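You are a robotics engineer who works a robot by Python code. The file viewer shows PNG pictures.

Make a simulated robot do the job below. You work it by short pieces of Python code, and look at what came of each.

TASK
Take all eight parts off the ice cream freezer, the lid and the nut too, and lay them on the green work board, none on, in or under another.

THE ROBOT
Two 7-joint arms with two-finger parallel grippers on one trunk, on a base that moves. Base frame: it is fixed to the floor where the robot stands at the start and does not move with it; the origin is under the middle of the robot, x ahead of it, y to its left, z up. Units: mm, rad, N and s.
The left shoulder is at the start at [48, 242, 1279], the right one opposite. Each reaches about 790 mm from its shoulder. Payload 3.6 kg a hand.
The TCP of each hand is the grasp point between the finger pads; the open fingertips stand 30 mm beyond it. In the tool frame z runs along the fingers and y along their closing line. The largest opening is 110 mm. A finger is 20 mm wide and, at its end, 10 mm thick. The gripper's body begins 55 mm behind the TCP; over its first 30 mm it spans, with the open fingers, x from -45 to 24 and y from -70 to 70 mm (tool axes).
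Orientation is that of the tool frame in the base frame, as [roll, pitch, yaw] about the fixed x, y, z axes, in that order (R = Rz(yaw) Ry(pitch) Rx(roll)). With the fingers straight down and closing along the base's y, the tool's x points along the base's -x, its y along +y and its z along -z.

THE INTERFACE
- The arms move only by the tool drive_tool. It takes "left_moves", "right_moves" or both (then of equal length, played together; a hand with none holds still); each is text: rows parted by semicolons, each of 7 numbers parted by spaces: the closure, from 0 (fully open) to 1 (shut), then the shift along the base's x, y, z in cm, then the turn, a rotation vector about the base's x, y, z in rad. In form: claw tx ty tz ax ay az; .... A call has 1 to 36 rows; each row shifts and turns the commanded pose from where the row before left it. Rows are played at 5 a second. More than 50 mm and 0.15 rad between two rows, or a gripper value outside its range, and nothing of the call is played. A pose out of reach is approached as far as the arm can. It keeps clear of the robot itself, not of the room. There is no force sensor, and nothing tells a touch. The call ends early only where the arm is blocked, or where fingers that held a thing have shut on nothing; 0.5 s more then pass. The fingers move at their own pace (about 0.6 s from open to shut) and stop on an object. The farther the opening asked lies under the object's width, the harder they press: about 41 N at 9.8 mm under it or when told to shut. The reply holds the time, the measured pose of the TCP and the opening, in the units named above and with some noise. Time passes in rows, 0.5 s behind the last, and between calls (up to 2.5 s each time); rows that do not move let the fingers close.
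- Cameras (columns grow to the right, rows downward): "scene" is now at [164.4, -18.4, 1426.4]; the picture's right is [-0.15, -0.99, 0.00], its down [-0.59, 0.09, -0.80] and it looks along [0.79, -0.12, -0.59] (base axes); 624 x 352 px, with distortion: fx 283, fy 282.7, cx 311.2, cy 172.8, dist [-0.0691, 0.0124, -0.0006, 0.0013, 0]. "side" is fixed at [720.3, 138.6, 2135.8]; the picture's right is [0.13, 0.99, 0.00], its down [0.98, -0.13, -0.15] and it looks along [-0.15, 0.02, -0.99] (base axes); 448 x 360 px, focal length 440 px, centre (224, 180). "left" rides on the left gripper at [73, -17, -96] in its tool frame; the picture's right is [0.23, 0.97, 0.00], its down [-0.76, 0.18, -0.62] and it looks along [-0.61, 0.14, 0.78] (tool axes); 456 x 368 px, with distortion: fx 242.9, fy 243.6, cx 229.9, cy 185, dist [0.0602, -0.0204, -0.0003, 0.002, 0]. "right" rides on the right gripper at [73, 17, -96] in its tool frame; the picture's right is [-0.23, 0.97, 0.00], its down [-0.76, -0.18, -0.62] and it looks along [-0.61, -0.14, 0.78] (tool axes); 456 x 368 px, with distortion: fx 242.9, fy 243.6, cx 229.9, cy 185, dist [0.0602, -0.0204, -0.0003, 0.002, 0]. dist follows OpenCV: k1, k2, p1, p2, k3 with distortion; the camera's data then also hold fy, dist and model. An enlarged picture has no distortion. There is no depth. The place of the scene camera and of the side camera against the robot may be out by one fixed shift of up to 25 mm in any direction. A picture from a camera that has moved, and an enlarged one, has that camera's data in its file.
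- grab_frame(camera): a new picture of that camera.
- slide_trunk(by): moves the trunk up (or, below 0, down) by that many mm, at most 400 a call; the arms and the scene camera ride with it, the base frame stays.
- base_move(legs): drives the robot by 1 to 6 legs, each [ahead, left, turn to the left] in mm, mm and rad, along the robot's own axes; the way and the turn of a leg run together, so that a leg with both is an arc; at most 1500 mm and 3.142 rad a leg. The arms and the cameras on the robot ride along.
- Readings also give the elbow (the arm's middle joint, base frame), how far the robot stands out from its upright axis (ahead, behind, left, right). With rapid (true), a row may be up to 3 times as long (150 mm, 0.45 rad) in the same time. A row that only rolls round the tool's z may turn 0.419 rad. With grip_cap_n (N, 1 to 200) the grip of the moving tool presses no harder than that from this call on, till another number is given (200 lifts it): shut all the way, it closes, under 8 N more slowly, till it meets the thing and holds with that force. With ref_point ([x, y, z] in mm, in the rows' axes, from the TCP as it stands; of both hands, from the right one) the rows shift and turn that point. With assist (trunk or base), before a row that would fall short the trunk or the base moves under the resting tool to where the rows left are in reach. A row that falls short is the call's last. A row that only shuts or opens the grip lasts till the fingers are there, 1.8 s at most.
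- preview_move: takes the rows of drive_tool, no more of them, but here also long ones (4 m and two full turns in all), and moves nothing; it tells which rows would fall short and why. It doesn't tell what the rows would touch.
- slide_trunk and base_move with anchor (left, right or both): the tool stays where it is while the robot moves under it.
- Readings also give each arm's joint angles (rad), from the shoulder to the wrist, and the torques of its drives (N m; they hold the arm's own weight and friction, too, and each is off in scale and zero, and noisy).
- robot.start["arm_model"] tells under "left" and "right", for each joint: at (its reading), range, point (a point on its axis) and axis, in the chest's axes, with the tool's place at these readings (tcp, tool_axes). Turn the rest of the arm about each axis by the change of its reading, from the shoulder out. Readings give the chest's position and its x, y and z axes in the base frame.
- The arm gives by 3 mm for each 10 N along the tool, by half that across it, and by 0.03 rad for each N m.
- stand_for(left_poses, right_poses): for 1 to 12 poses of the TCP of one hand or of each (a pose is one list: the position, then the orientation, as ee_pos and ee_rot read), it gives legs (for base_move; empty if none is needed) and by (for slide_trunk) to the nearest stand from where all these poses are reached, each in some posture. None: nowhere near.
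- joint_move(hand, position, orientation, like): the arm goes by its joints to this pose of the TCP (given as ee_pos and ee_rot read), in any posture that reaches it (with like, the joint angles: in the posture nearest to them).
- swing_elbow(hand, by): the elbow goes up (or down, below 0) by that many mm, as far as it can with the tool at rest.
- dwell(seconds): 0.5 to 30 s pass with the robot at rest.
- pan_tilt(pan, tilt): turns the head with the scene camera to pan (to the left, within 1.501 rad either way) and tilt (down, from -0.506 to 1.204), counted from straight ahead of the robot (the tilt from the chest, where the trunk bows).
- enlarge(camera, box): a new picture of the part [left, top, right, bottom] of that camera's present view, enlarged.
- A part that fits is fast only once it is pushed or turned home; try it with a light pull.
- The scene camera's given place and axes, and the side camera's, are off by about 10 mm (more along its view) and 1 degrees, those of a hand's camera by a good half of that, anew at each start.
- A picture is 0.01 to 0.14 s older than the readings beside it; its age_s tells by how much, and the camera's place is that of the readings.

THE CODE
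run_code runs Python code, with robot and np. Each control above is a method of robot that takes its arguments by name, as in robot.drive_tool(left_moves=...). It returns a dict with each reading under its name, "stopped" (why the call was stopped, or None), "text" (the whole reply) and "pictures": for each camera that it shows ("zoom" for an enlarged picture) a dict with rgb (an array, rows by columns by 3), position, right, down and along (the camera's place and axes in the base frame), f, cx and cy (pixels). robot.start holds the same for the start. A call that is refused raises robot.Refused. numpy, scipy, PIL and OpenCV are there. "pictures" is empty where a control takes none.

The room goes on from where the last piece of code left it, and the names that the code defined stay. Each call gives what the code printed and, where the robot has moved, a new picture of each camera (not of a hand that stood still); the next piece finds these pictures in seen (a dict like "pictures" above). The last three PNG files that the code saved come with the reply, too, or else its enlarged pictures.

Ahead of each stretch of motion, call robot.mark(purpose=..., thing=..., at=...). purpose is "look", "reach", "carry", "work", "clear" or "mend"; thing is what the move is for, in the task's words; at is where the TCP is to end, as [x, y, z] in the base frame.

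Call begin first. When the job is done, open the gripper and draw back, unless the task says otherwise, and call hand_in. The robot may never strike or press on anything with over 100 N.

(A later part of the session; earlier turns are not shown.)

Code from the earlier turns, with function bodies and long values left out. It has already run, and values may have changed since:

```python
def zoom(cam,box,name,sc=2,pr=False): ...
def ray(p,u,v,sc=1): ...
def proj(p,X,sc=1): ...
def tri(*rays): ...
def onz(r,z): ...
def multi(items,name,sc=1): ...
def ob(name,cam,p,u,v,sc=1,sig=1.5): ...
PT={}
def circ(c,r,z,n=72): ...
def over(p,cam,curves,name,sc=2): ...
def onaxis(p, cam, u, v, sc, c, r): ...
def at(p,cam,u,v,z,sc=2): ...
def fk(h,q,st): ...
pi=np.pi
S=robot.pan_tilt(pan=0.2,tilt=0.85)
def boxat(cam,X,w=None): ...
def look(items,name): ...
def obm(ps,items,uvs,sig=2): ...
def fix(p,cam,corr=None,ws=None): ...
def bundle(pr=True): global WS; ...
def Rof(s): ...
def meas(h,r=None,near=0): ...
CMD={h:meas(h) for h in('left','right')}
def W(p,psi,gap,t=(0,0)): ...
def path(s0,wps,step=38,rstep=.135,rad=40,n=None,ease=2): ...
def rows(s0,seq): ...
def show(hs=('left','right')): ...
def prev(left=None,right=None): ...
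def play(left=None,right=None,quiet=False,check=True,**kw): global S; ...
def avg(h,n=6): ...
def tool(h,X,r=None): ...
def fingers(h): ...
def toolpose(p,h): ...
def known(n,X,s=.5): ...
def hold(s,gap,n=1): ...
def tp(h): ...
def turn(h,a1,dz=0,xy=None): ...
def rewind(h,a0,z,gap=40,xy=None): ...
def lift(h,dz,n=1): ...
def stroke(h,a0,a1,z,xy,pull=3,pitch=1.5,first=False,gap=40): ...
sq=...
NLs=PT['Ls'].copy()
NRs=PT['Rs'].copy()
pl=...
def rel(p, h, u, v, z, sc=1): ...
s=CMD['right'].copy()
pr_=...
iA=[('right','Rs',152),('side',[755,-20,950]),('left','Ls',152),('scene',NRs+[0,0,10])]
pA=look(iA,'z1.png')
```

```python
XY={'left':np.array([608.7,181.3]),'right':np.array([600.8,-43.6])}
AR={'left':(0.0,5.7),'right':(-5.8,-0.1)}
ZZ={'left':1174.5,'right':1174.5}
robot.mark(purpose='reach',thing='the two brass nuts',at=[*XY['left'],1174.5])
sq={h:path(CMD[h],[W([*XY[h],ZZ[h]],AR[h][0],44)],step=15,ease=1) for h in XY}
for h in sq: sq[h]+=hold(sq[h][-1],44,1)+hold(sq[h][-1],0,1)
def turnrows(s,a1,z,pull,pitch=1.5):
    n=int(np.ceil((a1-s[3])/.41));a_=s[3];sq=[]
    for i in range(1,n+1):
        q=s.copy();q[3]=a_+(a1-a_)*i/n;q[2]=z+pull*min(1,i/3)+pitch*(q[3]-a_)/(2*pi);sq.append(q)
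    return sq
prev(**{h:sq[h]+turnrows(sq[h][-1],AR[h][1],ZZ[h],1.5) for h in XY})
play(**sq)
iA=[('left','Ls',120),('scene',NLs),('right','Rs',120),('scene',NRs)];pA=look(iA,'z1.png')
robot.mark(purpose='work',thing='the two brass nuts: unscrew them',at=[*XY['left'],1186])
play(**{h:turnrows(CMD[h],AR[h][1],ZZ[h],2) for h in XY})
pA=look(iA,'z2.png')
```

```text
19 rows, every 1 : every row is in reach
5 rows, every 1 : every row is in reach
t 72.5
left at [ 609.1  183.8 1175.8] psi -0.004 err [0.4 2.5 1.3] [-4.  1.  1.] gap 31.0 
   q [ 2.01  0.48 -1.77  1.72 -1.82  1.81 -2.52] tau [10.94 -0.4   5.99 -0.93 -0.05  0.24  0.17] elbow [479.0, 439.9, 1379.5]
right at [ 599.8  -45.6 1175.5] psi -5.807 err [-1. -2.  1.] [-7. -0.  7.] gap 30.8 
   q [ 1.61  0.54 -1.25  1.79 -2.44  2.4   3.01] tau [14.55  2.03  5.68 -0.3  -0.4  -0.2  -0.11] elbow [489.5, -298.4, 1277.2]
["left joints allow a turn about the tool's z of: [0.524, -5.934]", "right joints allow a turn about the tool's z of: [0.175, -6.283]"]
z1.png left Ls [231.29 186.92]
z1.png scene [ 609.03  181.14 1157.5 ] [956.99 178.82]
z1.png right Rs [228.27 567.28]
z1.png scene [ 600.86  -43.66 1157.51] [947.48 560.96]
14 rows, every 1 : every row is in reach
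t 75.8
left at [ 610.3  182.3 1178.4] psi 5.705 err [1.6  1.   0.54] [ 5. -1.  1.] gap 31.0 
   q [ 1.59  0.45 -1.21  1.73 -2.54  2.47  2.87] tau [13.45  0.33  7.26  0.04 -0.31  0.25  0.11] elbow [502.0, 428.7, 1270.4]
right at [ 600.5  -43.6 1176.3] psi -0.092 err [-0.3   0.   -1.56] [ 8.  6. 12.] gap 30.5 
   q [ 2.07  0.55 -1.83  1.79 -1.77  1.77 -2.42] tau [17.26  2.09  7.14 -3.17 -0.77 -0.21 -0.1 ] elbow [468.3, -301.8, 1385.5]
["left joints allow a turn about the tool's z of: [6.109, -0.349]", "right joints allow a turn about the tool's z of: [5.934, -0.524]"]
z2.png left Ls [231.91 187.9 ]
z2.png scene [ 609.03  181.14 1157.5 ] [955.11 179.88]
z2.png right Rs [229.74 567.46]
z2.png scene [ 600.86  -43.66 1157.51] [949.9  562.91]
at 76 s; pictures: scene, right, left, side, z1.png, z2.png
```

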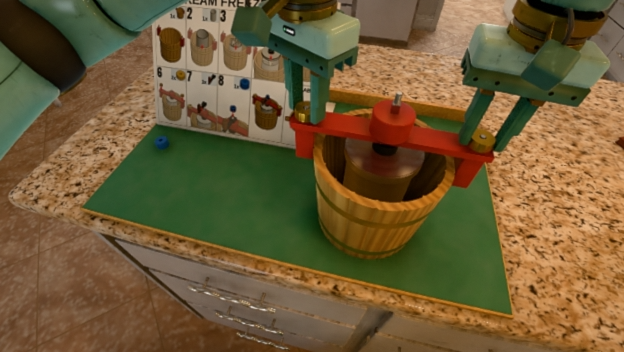

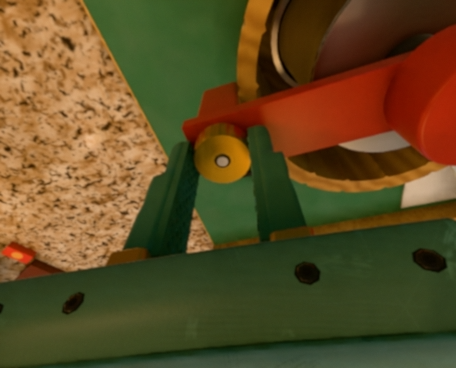

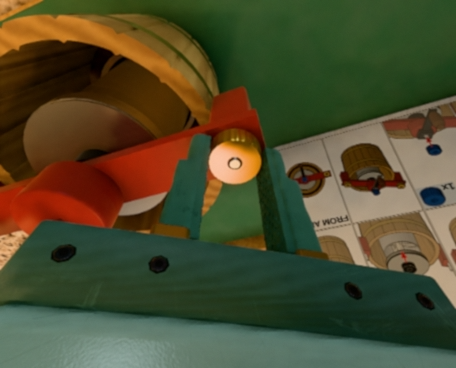

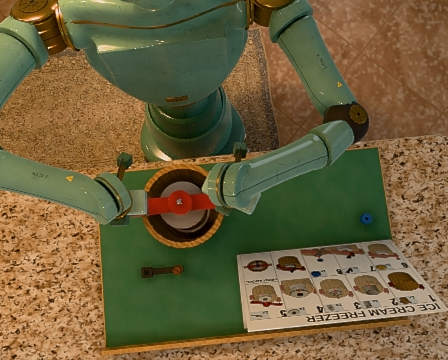

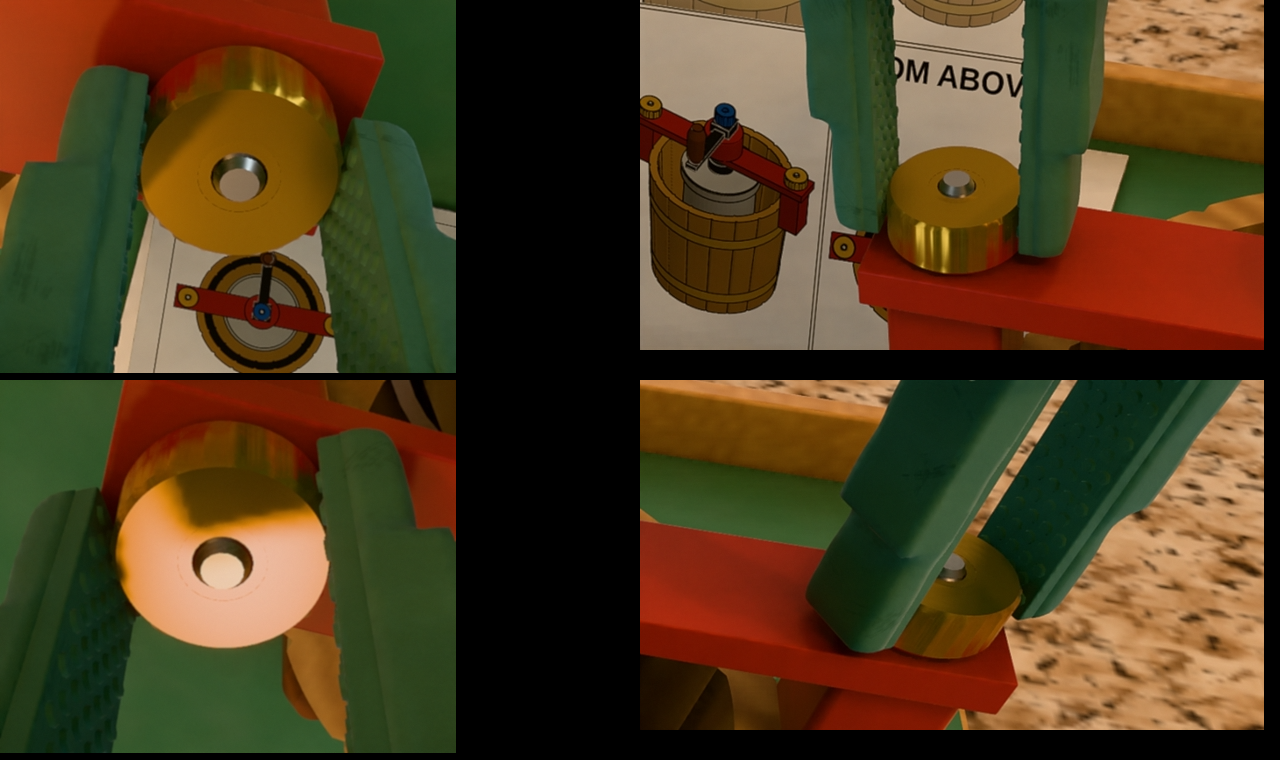

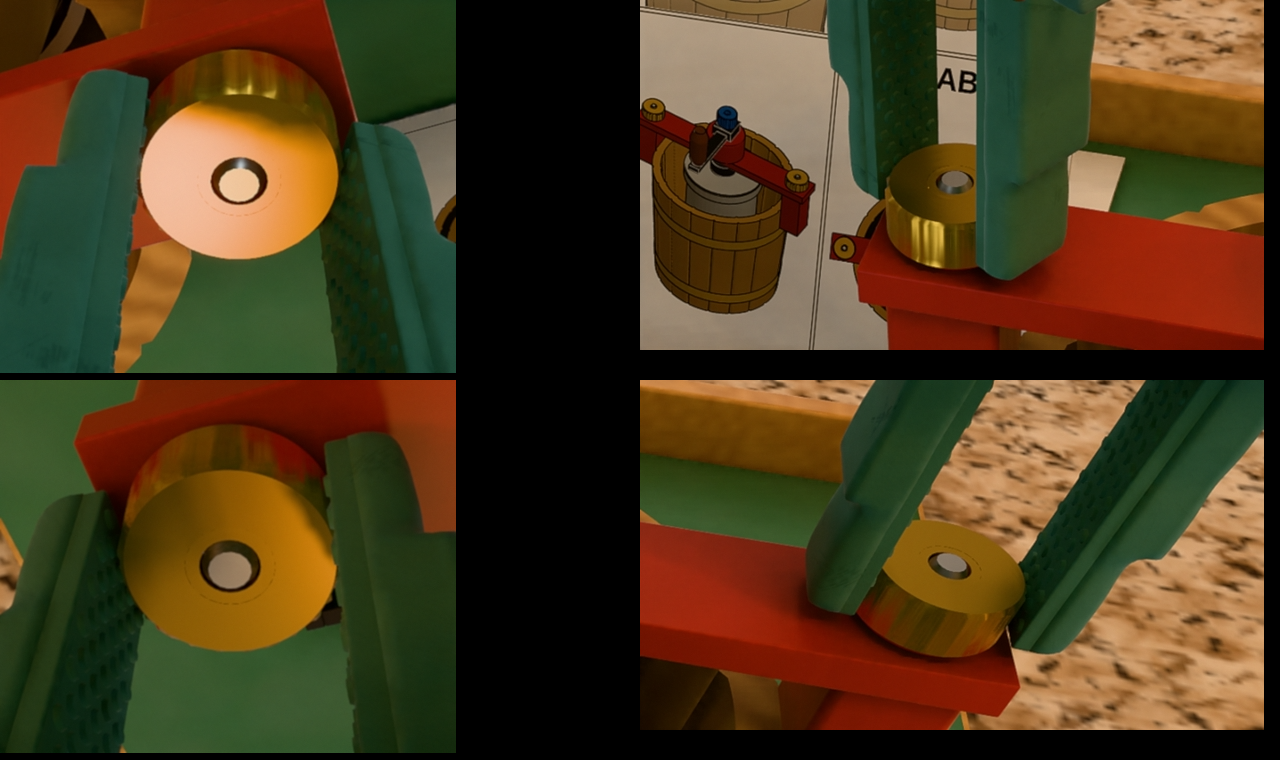

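```python
XY={'left':np.array([609.5,182.3]),'right':np.array([600.4,-44.2])}
ZZ={'left':1175.,'right':1175.}
AR={'left':(-0.1,5.8),'right':(-5.8,0.1)}
def stroke2(hs,pull=2.8):
    sq={}
    for h in hs:
        ZZ[h]+=1.4
        sq[h]=rewind(h,AR[h][0],ZZ[h],42,XY[h]);sq[h]+=turnrows(sq[h][-1],AR[h][1],ZZ[h],pull)
    play(**sq)
TH={'left':12.6,'right':16.2}
for k in range(3):
    stroke2(XY)
    pA=look(iA,'z%d.png'%(k+1))
    if any(S[h+'_joint torques'][0]<TH[h] for h in XY): break
```

```text
33 rows, every 1 : every row is in reach
t 83.0
left at [ 613.7  181.5 1180.8] psi 5.803 err [ 4.2  -0.8   0.19] [ 3. -4. -7.] gap 31.0 
   q [ 1.59  0.45 -1.2   1.72 -2.54  2.46  2.96] tau [12.63  2.31  7.23 -0.08  0.07  0.9   0.09] elbow [500.1, 430.3, 1275.6]
right at [ 600.2  -43.5 1179.4] psi 0.106 err [-0.2   0.7  -1.21] [ 6.  3. 15.] gap 30.9 
   q [ 2.08  0.55 -1.83  1.79 -1.76  1.78 -2.62] tau [16.86  3.62  6.18 -4.26 -1.2   0.12 -0.08] elbow [465.9, -298.2, 1390.2]
["left joints allow a turn about the tool's z of: [6.283, -0.175]", "right joints allow a turn about the tool's z of: [6.109, -0.349]"]
z1.png left Ls [230.14 188.03]
z1.png scene [ 609.03  181.14 1157.5 ] [953.42 181.01]
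z1.png right Rs [228.98 566.28]
z1.png scene [ 600.86  -43.66 1157.51] [948.36 560.81]
33 rows, every 1 : every row is in reach
t 90.9
left at [ 609.8  182.1 1181.5] psi 5.801 err [ 0.3  -0.2  -0.51] [1. 2. 3.] gap 29.7 
   q [ 1.61  0.45 -1.22  1.71 -2.51  2.46  2.97] tau [13.57  1.87  8.03 -1.2  -1.02 -0.38  0.15] elbow [497.0, 435.3, 1277.3]
right at [ 600.   -43.9 1179.2] psi 0.098 err [-0.4   0.3  -2.81] [-2.  2.  8.] gap 29.9 
   q [ 2.08  0.55 -1.83  1.79 -1.76  1.77 -2.61] tau [18.34  2.59  8.18 -3.82 -0.83  0.2   0.  ] elbow [465.9, -298.2, 1390.2]
["left joints allow a turn about the tool's z of: [6.283, -0.175]", "right joints allow a turn about the tool's z of: [6.109, -0.349]"]
z2.png left Ls [231.44 187.36]
z2.png scene [ 609.03  181.14 1157.5 ] [957.75 180.51]
z2.png right Rs [228.56 568.28]
z2.png scene [ 600.86  -43.66 1157.51] [948.08 560.18]
33 rows, every 1 : every row is in reach
t 98.9
left at [ 610.5  182.6 1182.8] psi 5.797 err [ 1.    0.3  -0.61] [-3. -3. -2.] gap 30.7 
   q [ 1.64  0.46 -1.25  1.71 -2.45  2.41  3.  ] tau [13.39  1.47  8.16 -0.75 -0.37  0.18  0.07] elbow [498.7, 434.3, 1283.8]
right at [ 601.1  -44.3 1181.1] psi 0.104 err [ 0.7  -0.1  -2.31] [ 4.  3. 12.] gap 31.0 
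   q [ 2.08  0.55 -1.83  1.78 -1.76  1.78 -2.62] tau [15.98  2.97  6.04 -3.07 -0.84  0.02 -0.09] elbow [467.2, -299.5, 1387.0]
["left joints allow a turn about the tool's z of: [6.283, -0.175]", "right joints allow a turn about the tool's z of: [6.109, -0.349]"]
z3.png left Ls [228.76 187.05]
z3.png scene [ 609.03  181.14 1157.5 ] [954.97 179.58]
z3.png right Rs [229.21 565.64]
z3.png scene [ 600.86  -43.66 1157.51] [949.32 562.41]
at 99 s; pictures: scene, right, left, side, z1.png, z2.png, z3.png
```

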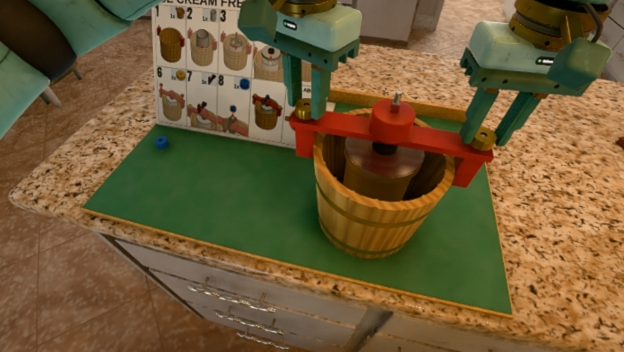

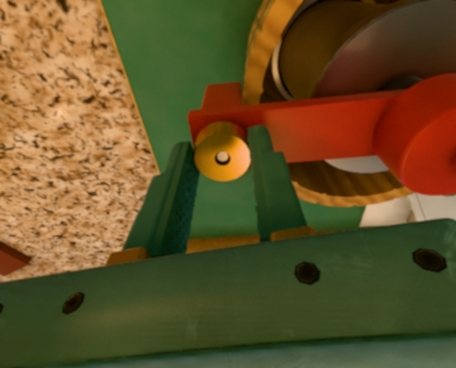

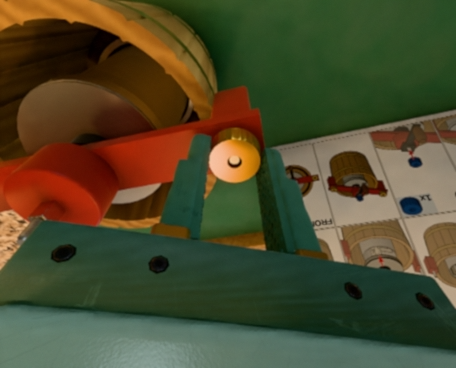

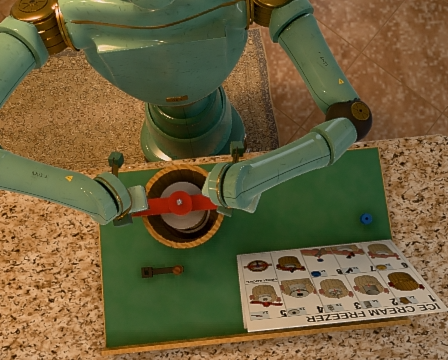

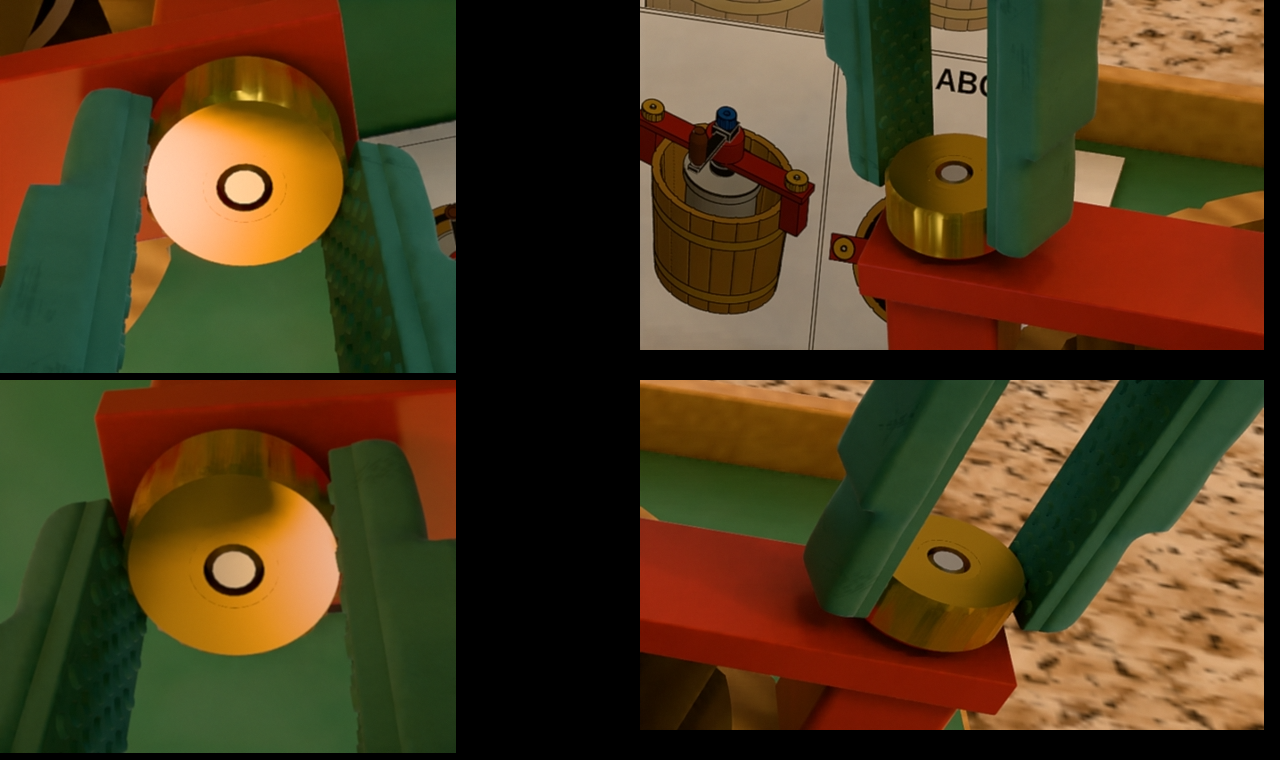

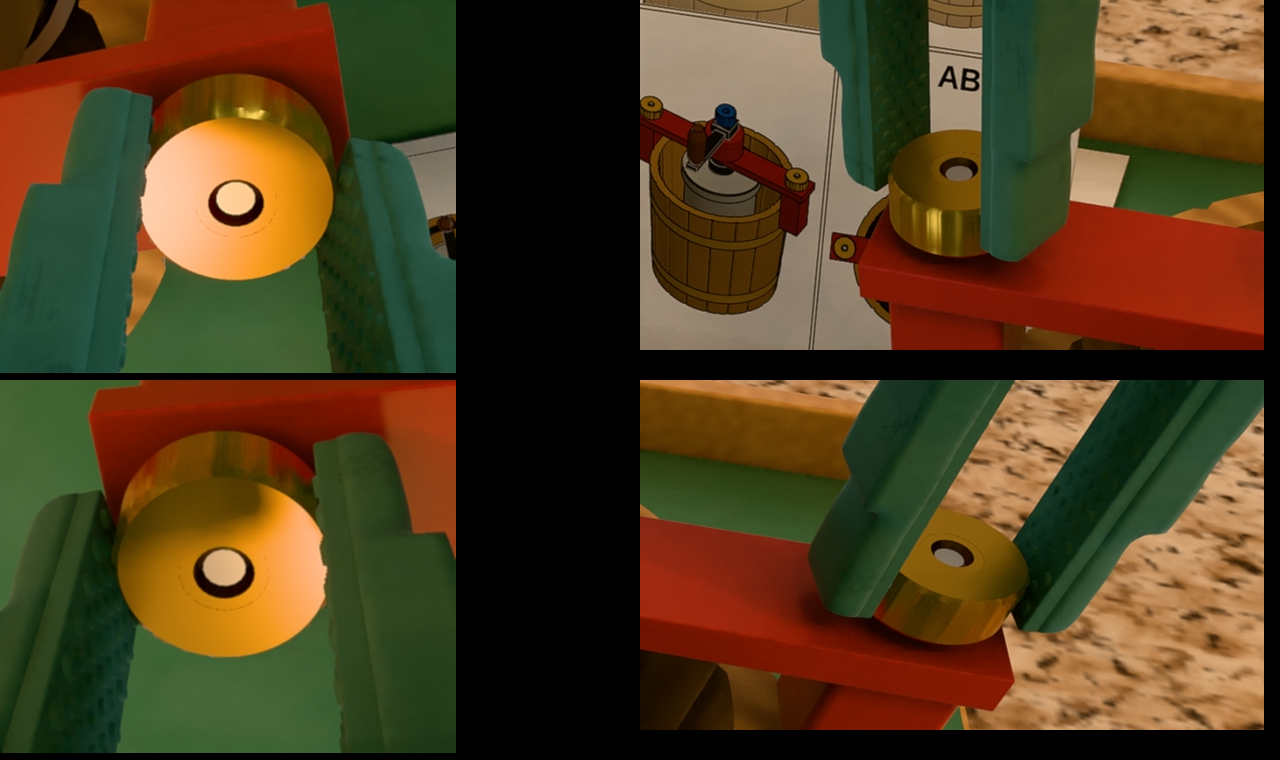

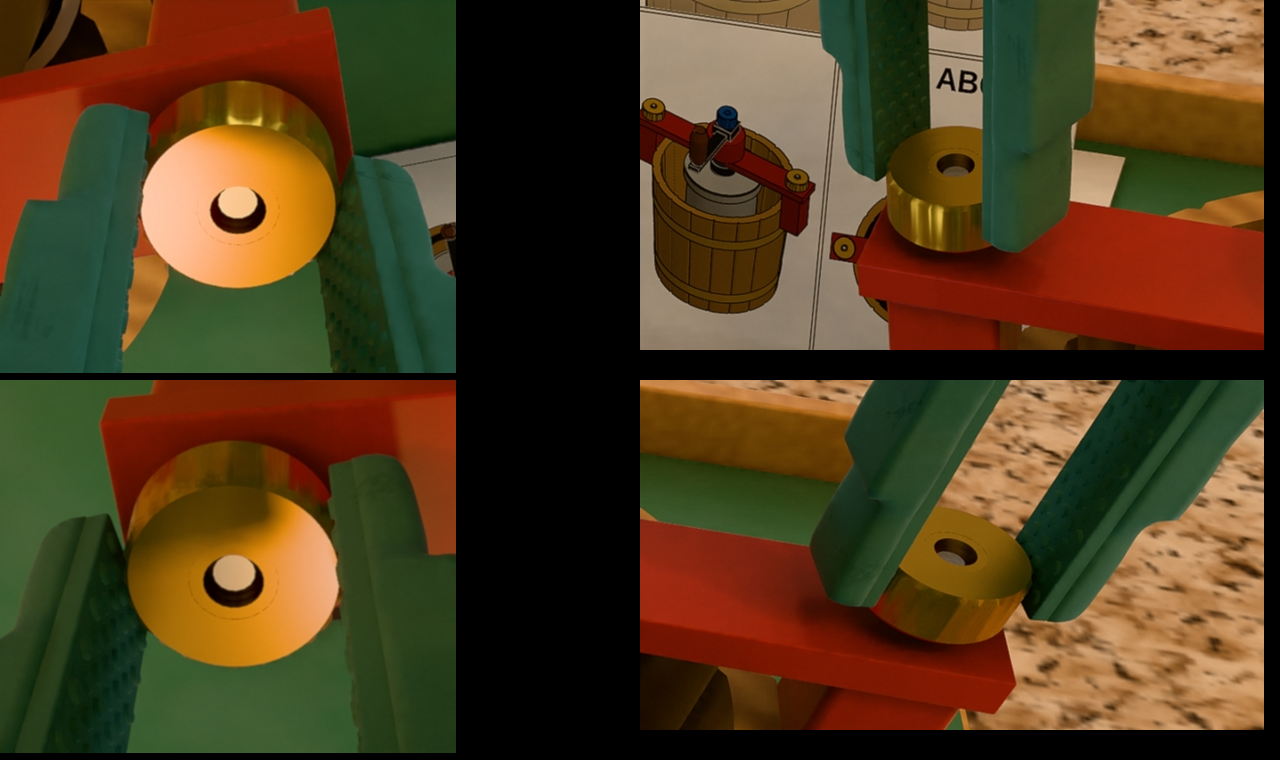

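```python
iB=[('side','NR'),('side','NL'),('side','FR'),('side','cardTR')];pB=look(iB,'z1.png')
iC=[('side','stud'),('scene','stud'),('scene','NR'),('scene',[520,70,934],156)];pC=look(iC,'z2.png')
```

```text
z1.png side NR [227.12 183.14]
z1.png side NL [867.57 181.34]
z1.png side FR [227.69 666.67]
z1.png side cardTR [867.47 569.61]
z2.png side stud [228.62 183.54]
z2.png scene stud [949.89 182.34]
z2.png scene NR [307.98 551.93]
z2.png scene [520, 70, 934] [948.14 551.16]
at 99 s; pictures: z1.png, z2.png
```

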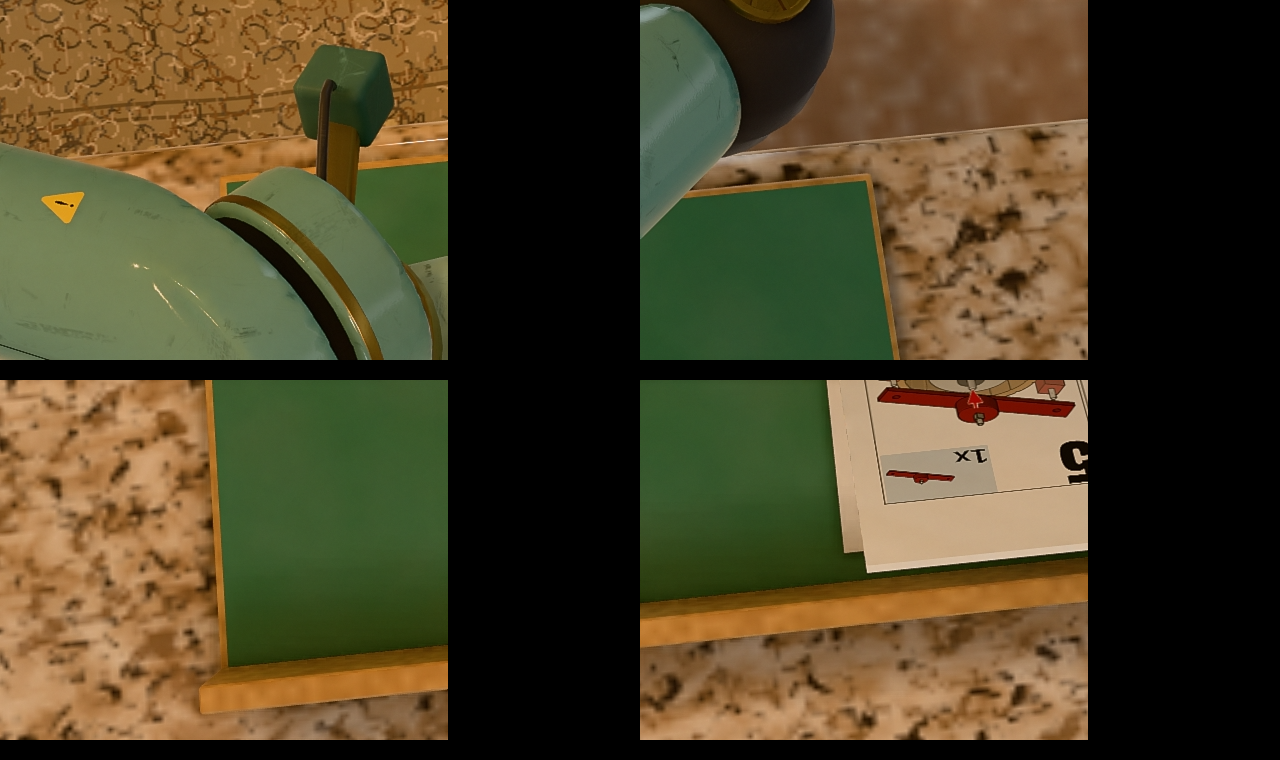

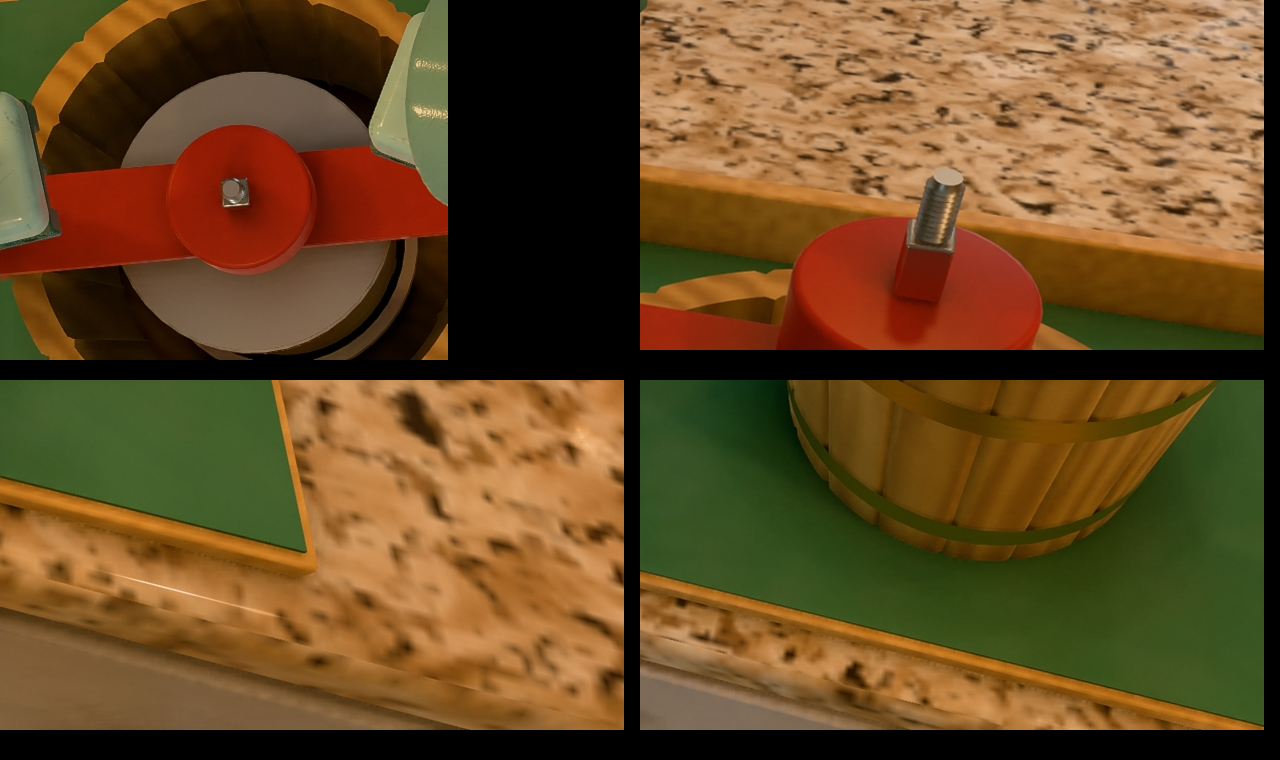

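```python
print(tri(ray(fix(pC[0],'side'),233,189),ray(fix(pC[1],'scene'),948-640,177)))
print(at(pA[1],'scene',957-640,170,1157.5,1),at(pA[3],'scene',951-640,558-380,1157.5,1))
XY={'left':np.array([610.8,182.6]),'right':np.array([601.6,-43.8])}
stroke2(XY)
pA=look(iA,'z1.png')
```

```text
(array([ 606.98,   69.35, 1198.54]), array([0.44, 0.44]))
[ 612.66  181.48 1157.5 ] [ 602.48  -44.29 1157.5 ]
33 rows, every 1 : every row is in reach
t 106.8
left at [ 610.7  183.5 1187.7] psi 5.803 err [-0.1   0.9   2.89] [ 3. -5.  0.] gap 30.9 
   q [ 1.65  0.46 -1.26  1.7  -2.43  2.39  3.01] tau [11.2   0.74  5.96  0.52 -0.09  0.41  0.1 ] elbow [500.0, 434.5, 1289.5]
right at [ 602.9  -45.  1184.7] psi 0.106 err [ 1.3  -1.2  -0.11] [ 6.  5. 11.] gap 30.0 
   q [ 2.09  0.54 -1.83  1.77 -1.75  1.78 -2.63] tau [14.79  1.36  5.87 -3.23 -0.65 -0.05 -0.09] elbow [468.3, -299.8, 1389.5]
["left joints allow a turn about the tool's z of: [6.283, -0.175]", "right joints allow a turn about the tool's z of: [6.109, -0.349]"]
z1.png left Ls [231.1  186.33]
z1.png scene [ 609.03  181.14 1157.5 ] [955.56 180.23]
z1.png right Rs [230.44 567.11]
z1.png scene [ 600.86  -43.66 1157.51] [946.   559.54]
at 107 s; pictures: scene, right, left, side, z1.png
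```

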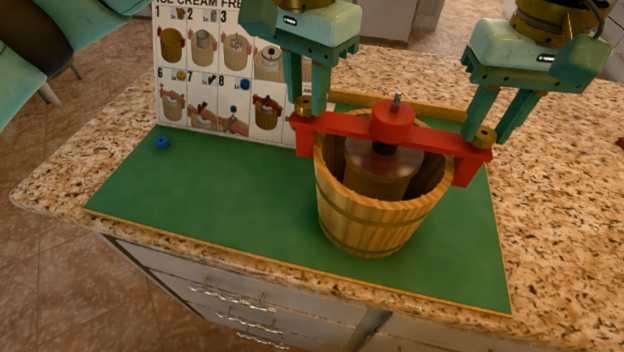

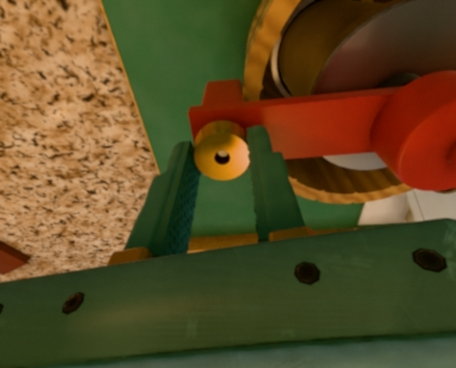

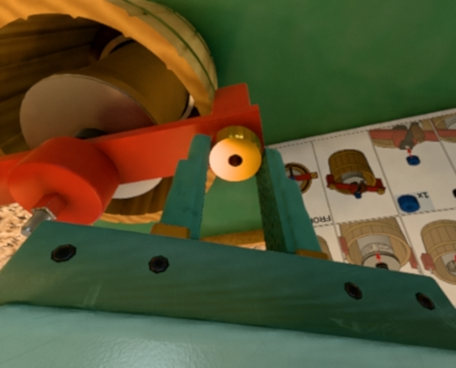

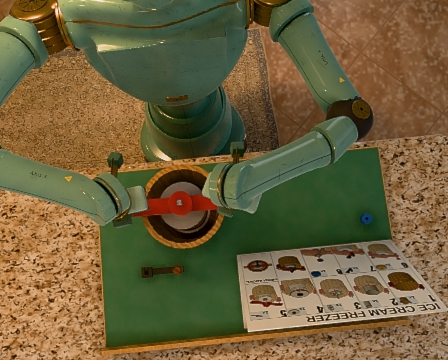

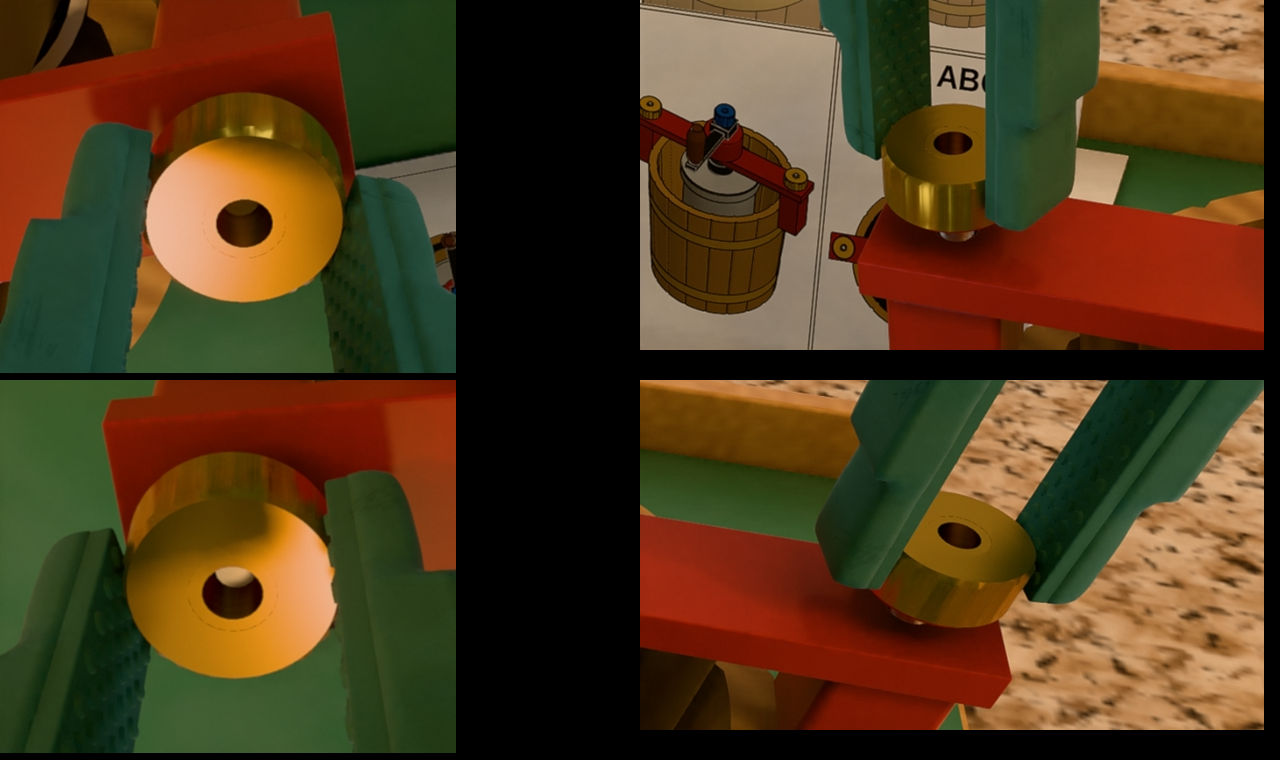

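```python
robot.mark(purpose='carry',thing='the two brass nuts to the green board',at=[705,485,967])
play(left=lift('left',7,2),right=lift('right',5,2))
ok=all(S[h+'_ee_pos'][2]-CMD[h][2]>-2.2 for h in XY) and S['left_joint torques'][0]<14 and S['right_joint torques'][0]<17.5
print(ok)
if ok:
    up={h:lift(h,16,2) for h in XY}
    pl=up['left']+path(up['left'][-1],[W([*XY['left'],1235],5.7,0),W([660,340,1205],4.9,0),W([705,485,1060],4.3,0),W([705,485,975],4.3,0)],rstep=.145,rad=[14,90,45],ease=2)
    pl+=[W([705,485,z],4.3,0) for z in(970,967)]
    pr_=up['right']+path(up['right'][-1],[W([*XY['right'],1230],0,0),W([507,-138,1215],-.4,0),W([507,-138,975],-.4,0)],rstep=.145,rad=[12,45],n=len(pl)-4)
    pr_+=[W([507,-138,z],-.4,0) for z in(969.5,966.5)]
    play(left=pl,right=pr_)
iA=[('left',[705,485,945],152),('scene',[705,485,945]),('right',[507,-138,945],152),('scene',[507,-138,945])];pA=look(iA,'z1.png')
```

```text
2 rows, every 1 : every row is in reach
t 108.1
left at [ 611.5  184.8 1194.9] psi 5.804 err [0.7  2.2  3.09] [ 4. -2.  1.] gap 30.9 
   q [ 1.67  0.46 -1.27  1.69 -2.42  2.4   3.  ] tau [11.37 -1.78  6.63  0.08 -0.14 -0.09  0.07] elbow [499.0, 434.9, 1295.0]
right at [ 603.1  -43.5 1190.2] psi 0.104 err [1.5  0.3  0.39] [4. 4. 9.] gap 30.0 
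   q [ 2.1   0.54 -1.83  1.77 -1.75  1.79 -2.64] tau [14.63  1.21  6.01 -2.73 -0.47 -0.01 -0.08] elbow [464.4, -297.9, 1390.9]
["left joints allow a turn about the tool's z of: [6.283, -0.175]", "right joints allow a turn about the tool's z of: [6.109, -0.349]"]
True
20 rows, every 1 : every row is in reach
t 112.4
left at [707.  487.8 969.7] psi 4.302 err [2.  2.8 2.7] [ 2. -0.  4.] gap 30.9 
   q [ 1.42  0.84 -1.58  1.11 -2.11  1.61  0.96] tau [11.63  0.96  6.1   0.61 -0.2  -0.15  0.12] elbow [430.4, 534.1, 1228.8]
right at [ 507.4 -138.8  966.5] psi -0.396 err [ 0.4 -0.8  0. ] [4. 5. 0.] gap 30.0 
   q [ 1.66  0.91 -2.04  2.2  -2.24  1.41 -1.81] tau [10.05  0.87  4.73  1.34  0.14  0.19  0.01] elbow [420.1, -394.2, 1269.3]
["left joints allow a turn about the tool's z of: [4.014, -2.094]", "right joints allow a turn about the tool's z of: [5.411, -1.396]"]
z1.png left [705, 485, 945] [229.03 186.91]
z1.png scene [705, 485, 945] [961.69 180.44]
z1.png right [507, -138, 945] [229.26 566.18]
z1.png scene [507, -138, 945] [946.71 552.72]
at 112 s; pictures: scene, right, left, side, z1.png
```

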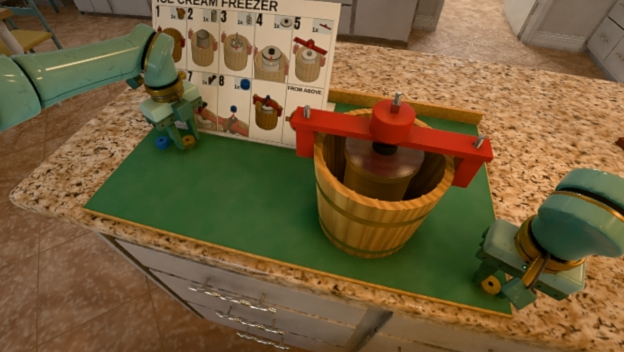

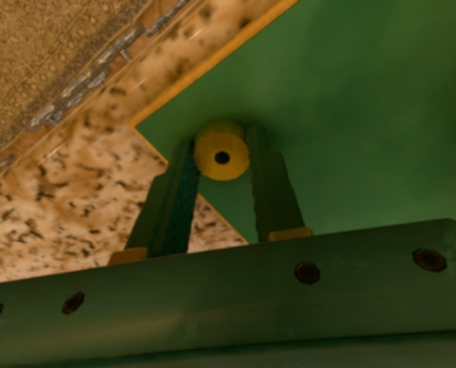

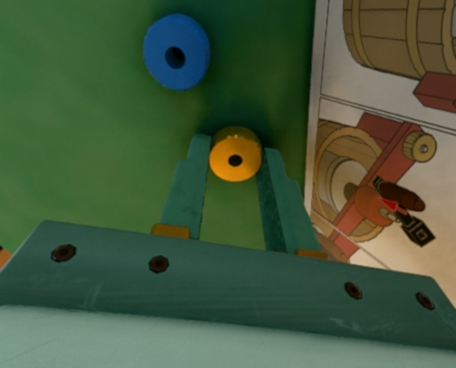

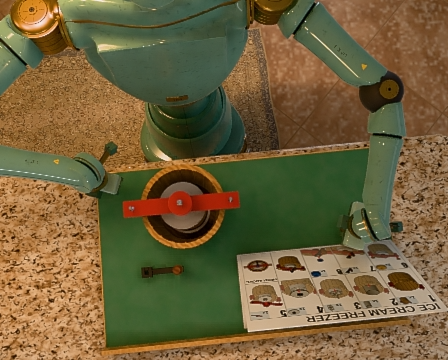

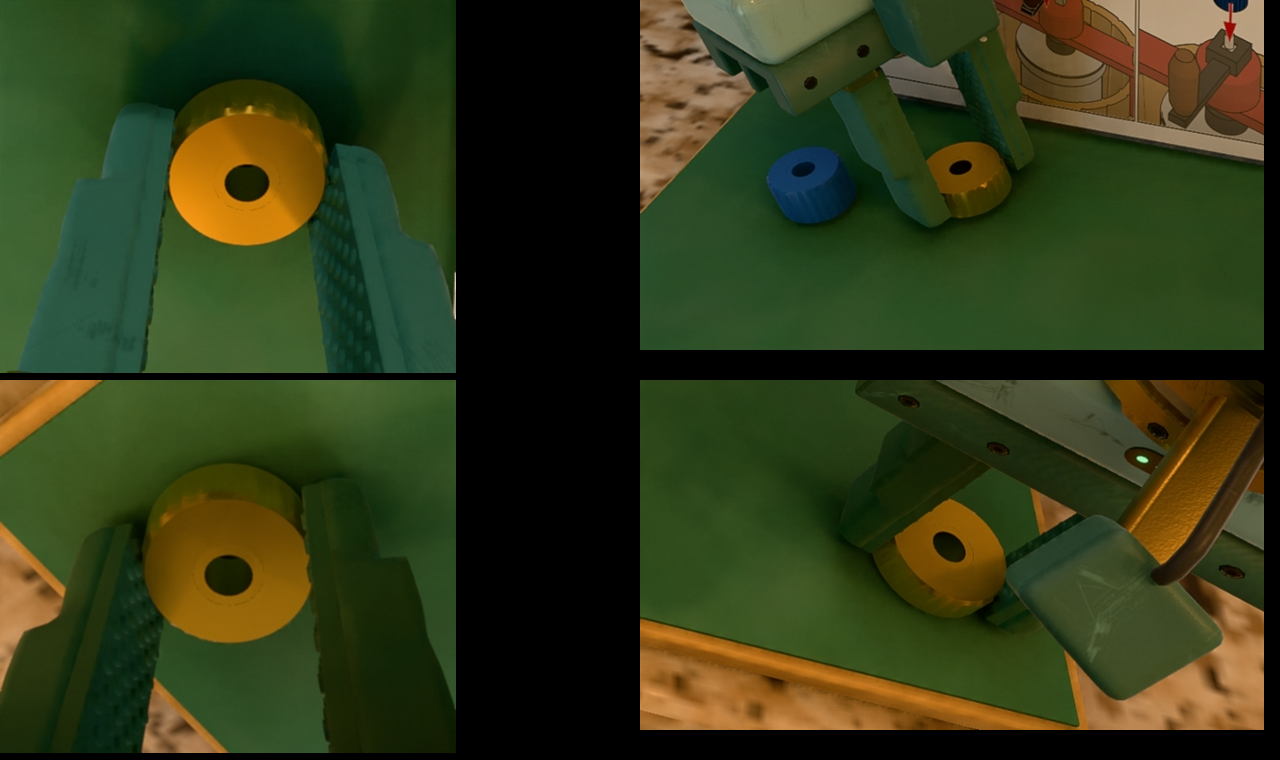

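```python
C=np.array([607.2,69.0,0])
robot.mark(purpose='clear',thing='the two brass nuts',at=[705,485,1060])
def letgo(h,gap,dz=-1.5):
    s=CMD[h].copy();s[2]+=dz;s1=s.copy();s1[6]=gap
    return [s,s1] if dz else [s1]
play(left=letgo('left',50),right=letgo('right',50))
robot.mark(purpose='reach',thing='red frame (by its hub)',at=[C[0],C[1],1179])
pl=path(CMD['left'],[W([705,485,1000],4.3,50),W([690,470,1080],3.9,55)],step=30,rad=10)
pr_=path(CMD['right'],[W([507,-138,1262],-.35,76),W([C[0],C[1],1262],-.3,76),W([C[0],C[1],1222],-.3,76)],rad=[70,22])
play(left=pl,right=pr_)
iA=[('right',[C[0],C[1],1180],200),('scene',[C[0],C[1],1170],156),('scene',[700,515,945]),('scene',[507,-138,945])];pA=look(iA,'z1.png')
print(proj(fix(pA[0],'right'),[C[0],C[1],1198.6]))
```

```text
2 rows, every 1 : every row is in reach
t 113.3
left at [706.4 484.9 968.4] psi 4.302 err [ 1.4 -0.1  2.9] [ 2. -0.  4.] gap 49.8 
   q [ 1.41  0.84 -1.58  1.11 -2.11  1.6   0.96] tau [11.69  1.33  5.79  0.33 -0.2  -0.07  0.08] elbow [431.1, 533.3, 1226.5]
right at [ 506.9 -139.2  964. ] psi -0.405 err [-0.1 -1.2 -1. ] [-5.  5.  4.] gap 49.5 
   q [ 1.66  0.91 -2.04  2.19 -2.25  1.41 -1.8 ] tau [11.57 -0.1   5.41  1.37  0.07  0.03 -0.04] elbow [419.7, -392.0, 1263.9]
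["left joints allow a turn about the tool's z of: [4.014, -2.094]", "right joints allow a turn about the tool's z of: [5.411, -1.396]"]
17 rows, every 1 : every row is in reach
t 117.1
left at [ 692.4  469.6 1082.1] psi 3.905 err [ 2.4 -0.4  2.1] [5. 3. 1.] gap 52.8 
   q [ 1.69  0.93 -1.65  1.34 -2.13  1.85  0.58] tau [11.01 -2.1   6.59 -0.01 -0.15 -0.08  0.07] elbow [416.6, 553.1, 1283.9]
right at [ 609.    69.3 1221.2] psi -0.305 err [ 1.8  0.3 -0.8] [-5.  1.  5.] gap 74.8 
   q [ 2.09  0.2  -1.74  1.48 -1.72  1.86 -2.19] tau [14.94  2.79  5.96 -2.08  0.01 -0.14 -0.03] elbow [490.3, -194.8, 1410.4]
["left joints allow a turn about the tool's z of: [3.665, -2.793]", "right joints allow a turn about the tool's z of: [5.585, -0.698]"]
z1.png right [np.float64(607.2), np.float64(69.0), 1180] [229.18 184.96]
z1.png scene [np.float64(607.2), np.float64(69.0), 1170] [946.26 182.52]
z1.png scene [700, 515, 945] [323.58 559.98]
z1.png scene [507, -138, 945] [949.26 552.77]
[[226.88 222.65]]
at 117 s; pictures: scene, right, left, side, z1.png
```

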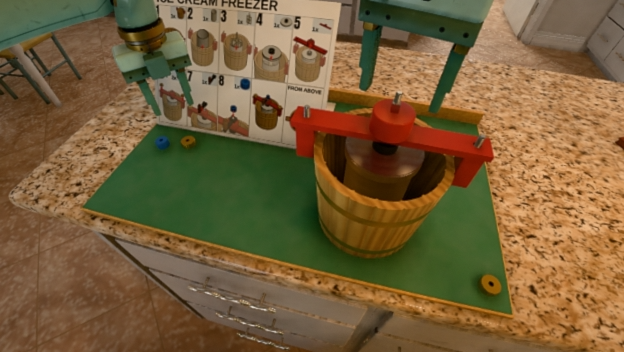

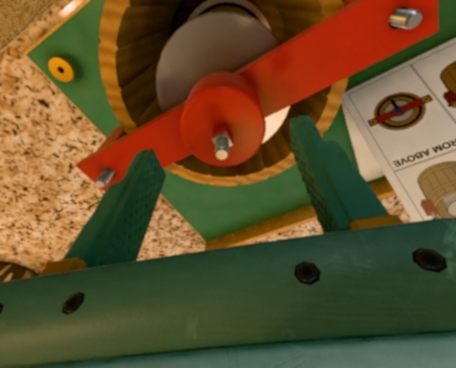

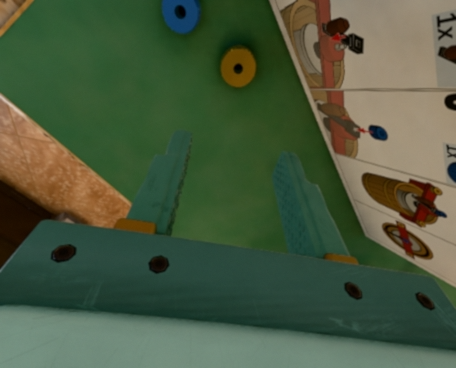

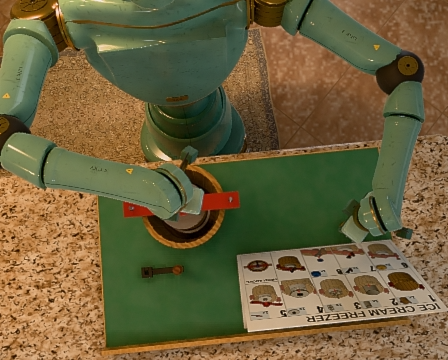

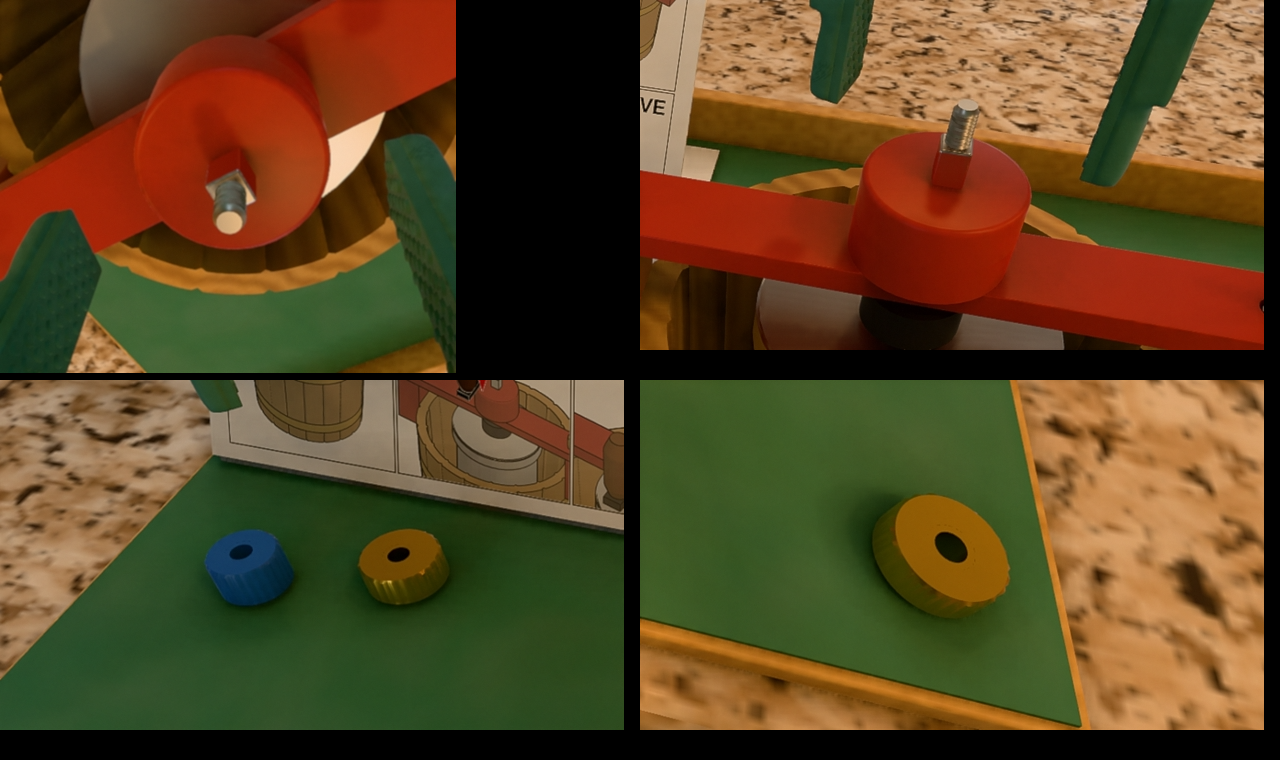

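```python
print(rel(pA[0],'right',230,222,1198.6))
CMD['left'][:3]+=[1.7,0.8,2.5]
sq=path(CMD['right'],[W([606.6,69.3,1179],-.3,68)],step=16,ease=1)
play(right=sq+hold(sq[-1],68,1)+hold(sq[-1],0,1));t,R=tp('right')
robot.mark(purpose='work',thing='red frame: lift it off the studs',at=[C[0],C[1],1235])
play(right=lift('right',6,3))
iA=[('scene',NLs-[0,0,15]),('scene',NRs-[0,0,15]),('scene',[C[0],C[1],1125],156),('right',[C[0],C[1],1160],250)];pA=look(iA,'z1.png')
```

```text
(array([ 606.72,   69.25, 1198.6 ]), array([ 607.42,   69.7 , 1198.6 ]))
6 rows, every 1 : every row is in reach
t 119.0
right at [ 607.7   68.1 1179.3] psi -0.299 err [ 1.1 -1.2  0.3] [1. 1. 5.] gap 53.2 
   q [ 2.02  0.21 -1.76  1.54 -1.75  1.78 -2.12] tau [14.42  1.74  5.63 -1.63  0.21  0.13 -0.02] elbow [499.4, -199.3, 1387.1]
["right joints allow a turn about the tool's z of: [5.585, -0.873]"]
right true tcp [ 608.68   69.03 1177.69] err [ 2.08 -0.27 -1.31] [ 1.  4. -0.]
3 rows, every 1 : every row is in reach
t 120.1
right at [ 608.3   68.7 1182.7] psi -0.300 err [ 1.7 -0.6 -2.3] [0. 1. 7.] gap 53.2 
   q [ 2.03  0.21 -1.76  1.54 -1.75  1.79 -2.13] tau [17.32  3.11  7.62 -2.3  -0.02 -0.13  0.02] elbow [498.4, -198.9, 1389.6]
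["right joints allow a turn about the tool's z of: [5.585, -0.873]"]
z1.png scene [ 609.03  181.14 1142.5 ] [317.32 180.6 ]
z1.png scene [ 600.86  -43.66 1142.51] [949.03 181.44]
z1.png scene [np.float64(607.2), np.float64(69.0), 1125] [309.26 559.39]
z1.png right [np.float64(607.2), np.float64(69.0), 1160] [868.15 565.17]
at 120 s; pictures: scene, right, side, z1.png
```

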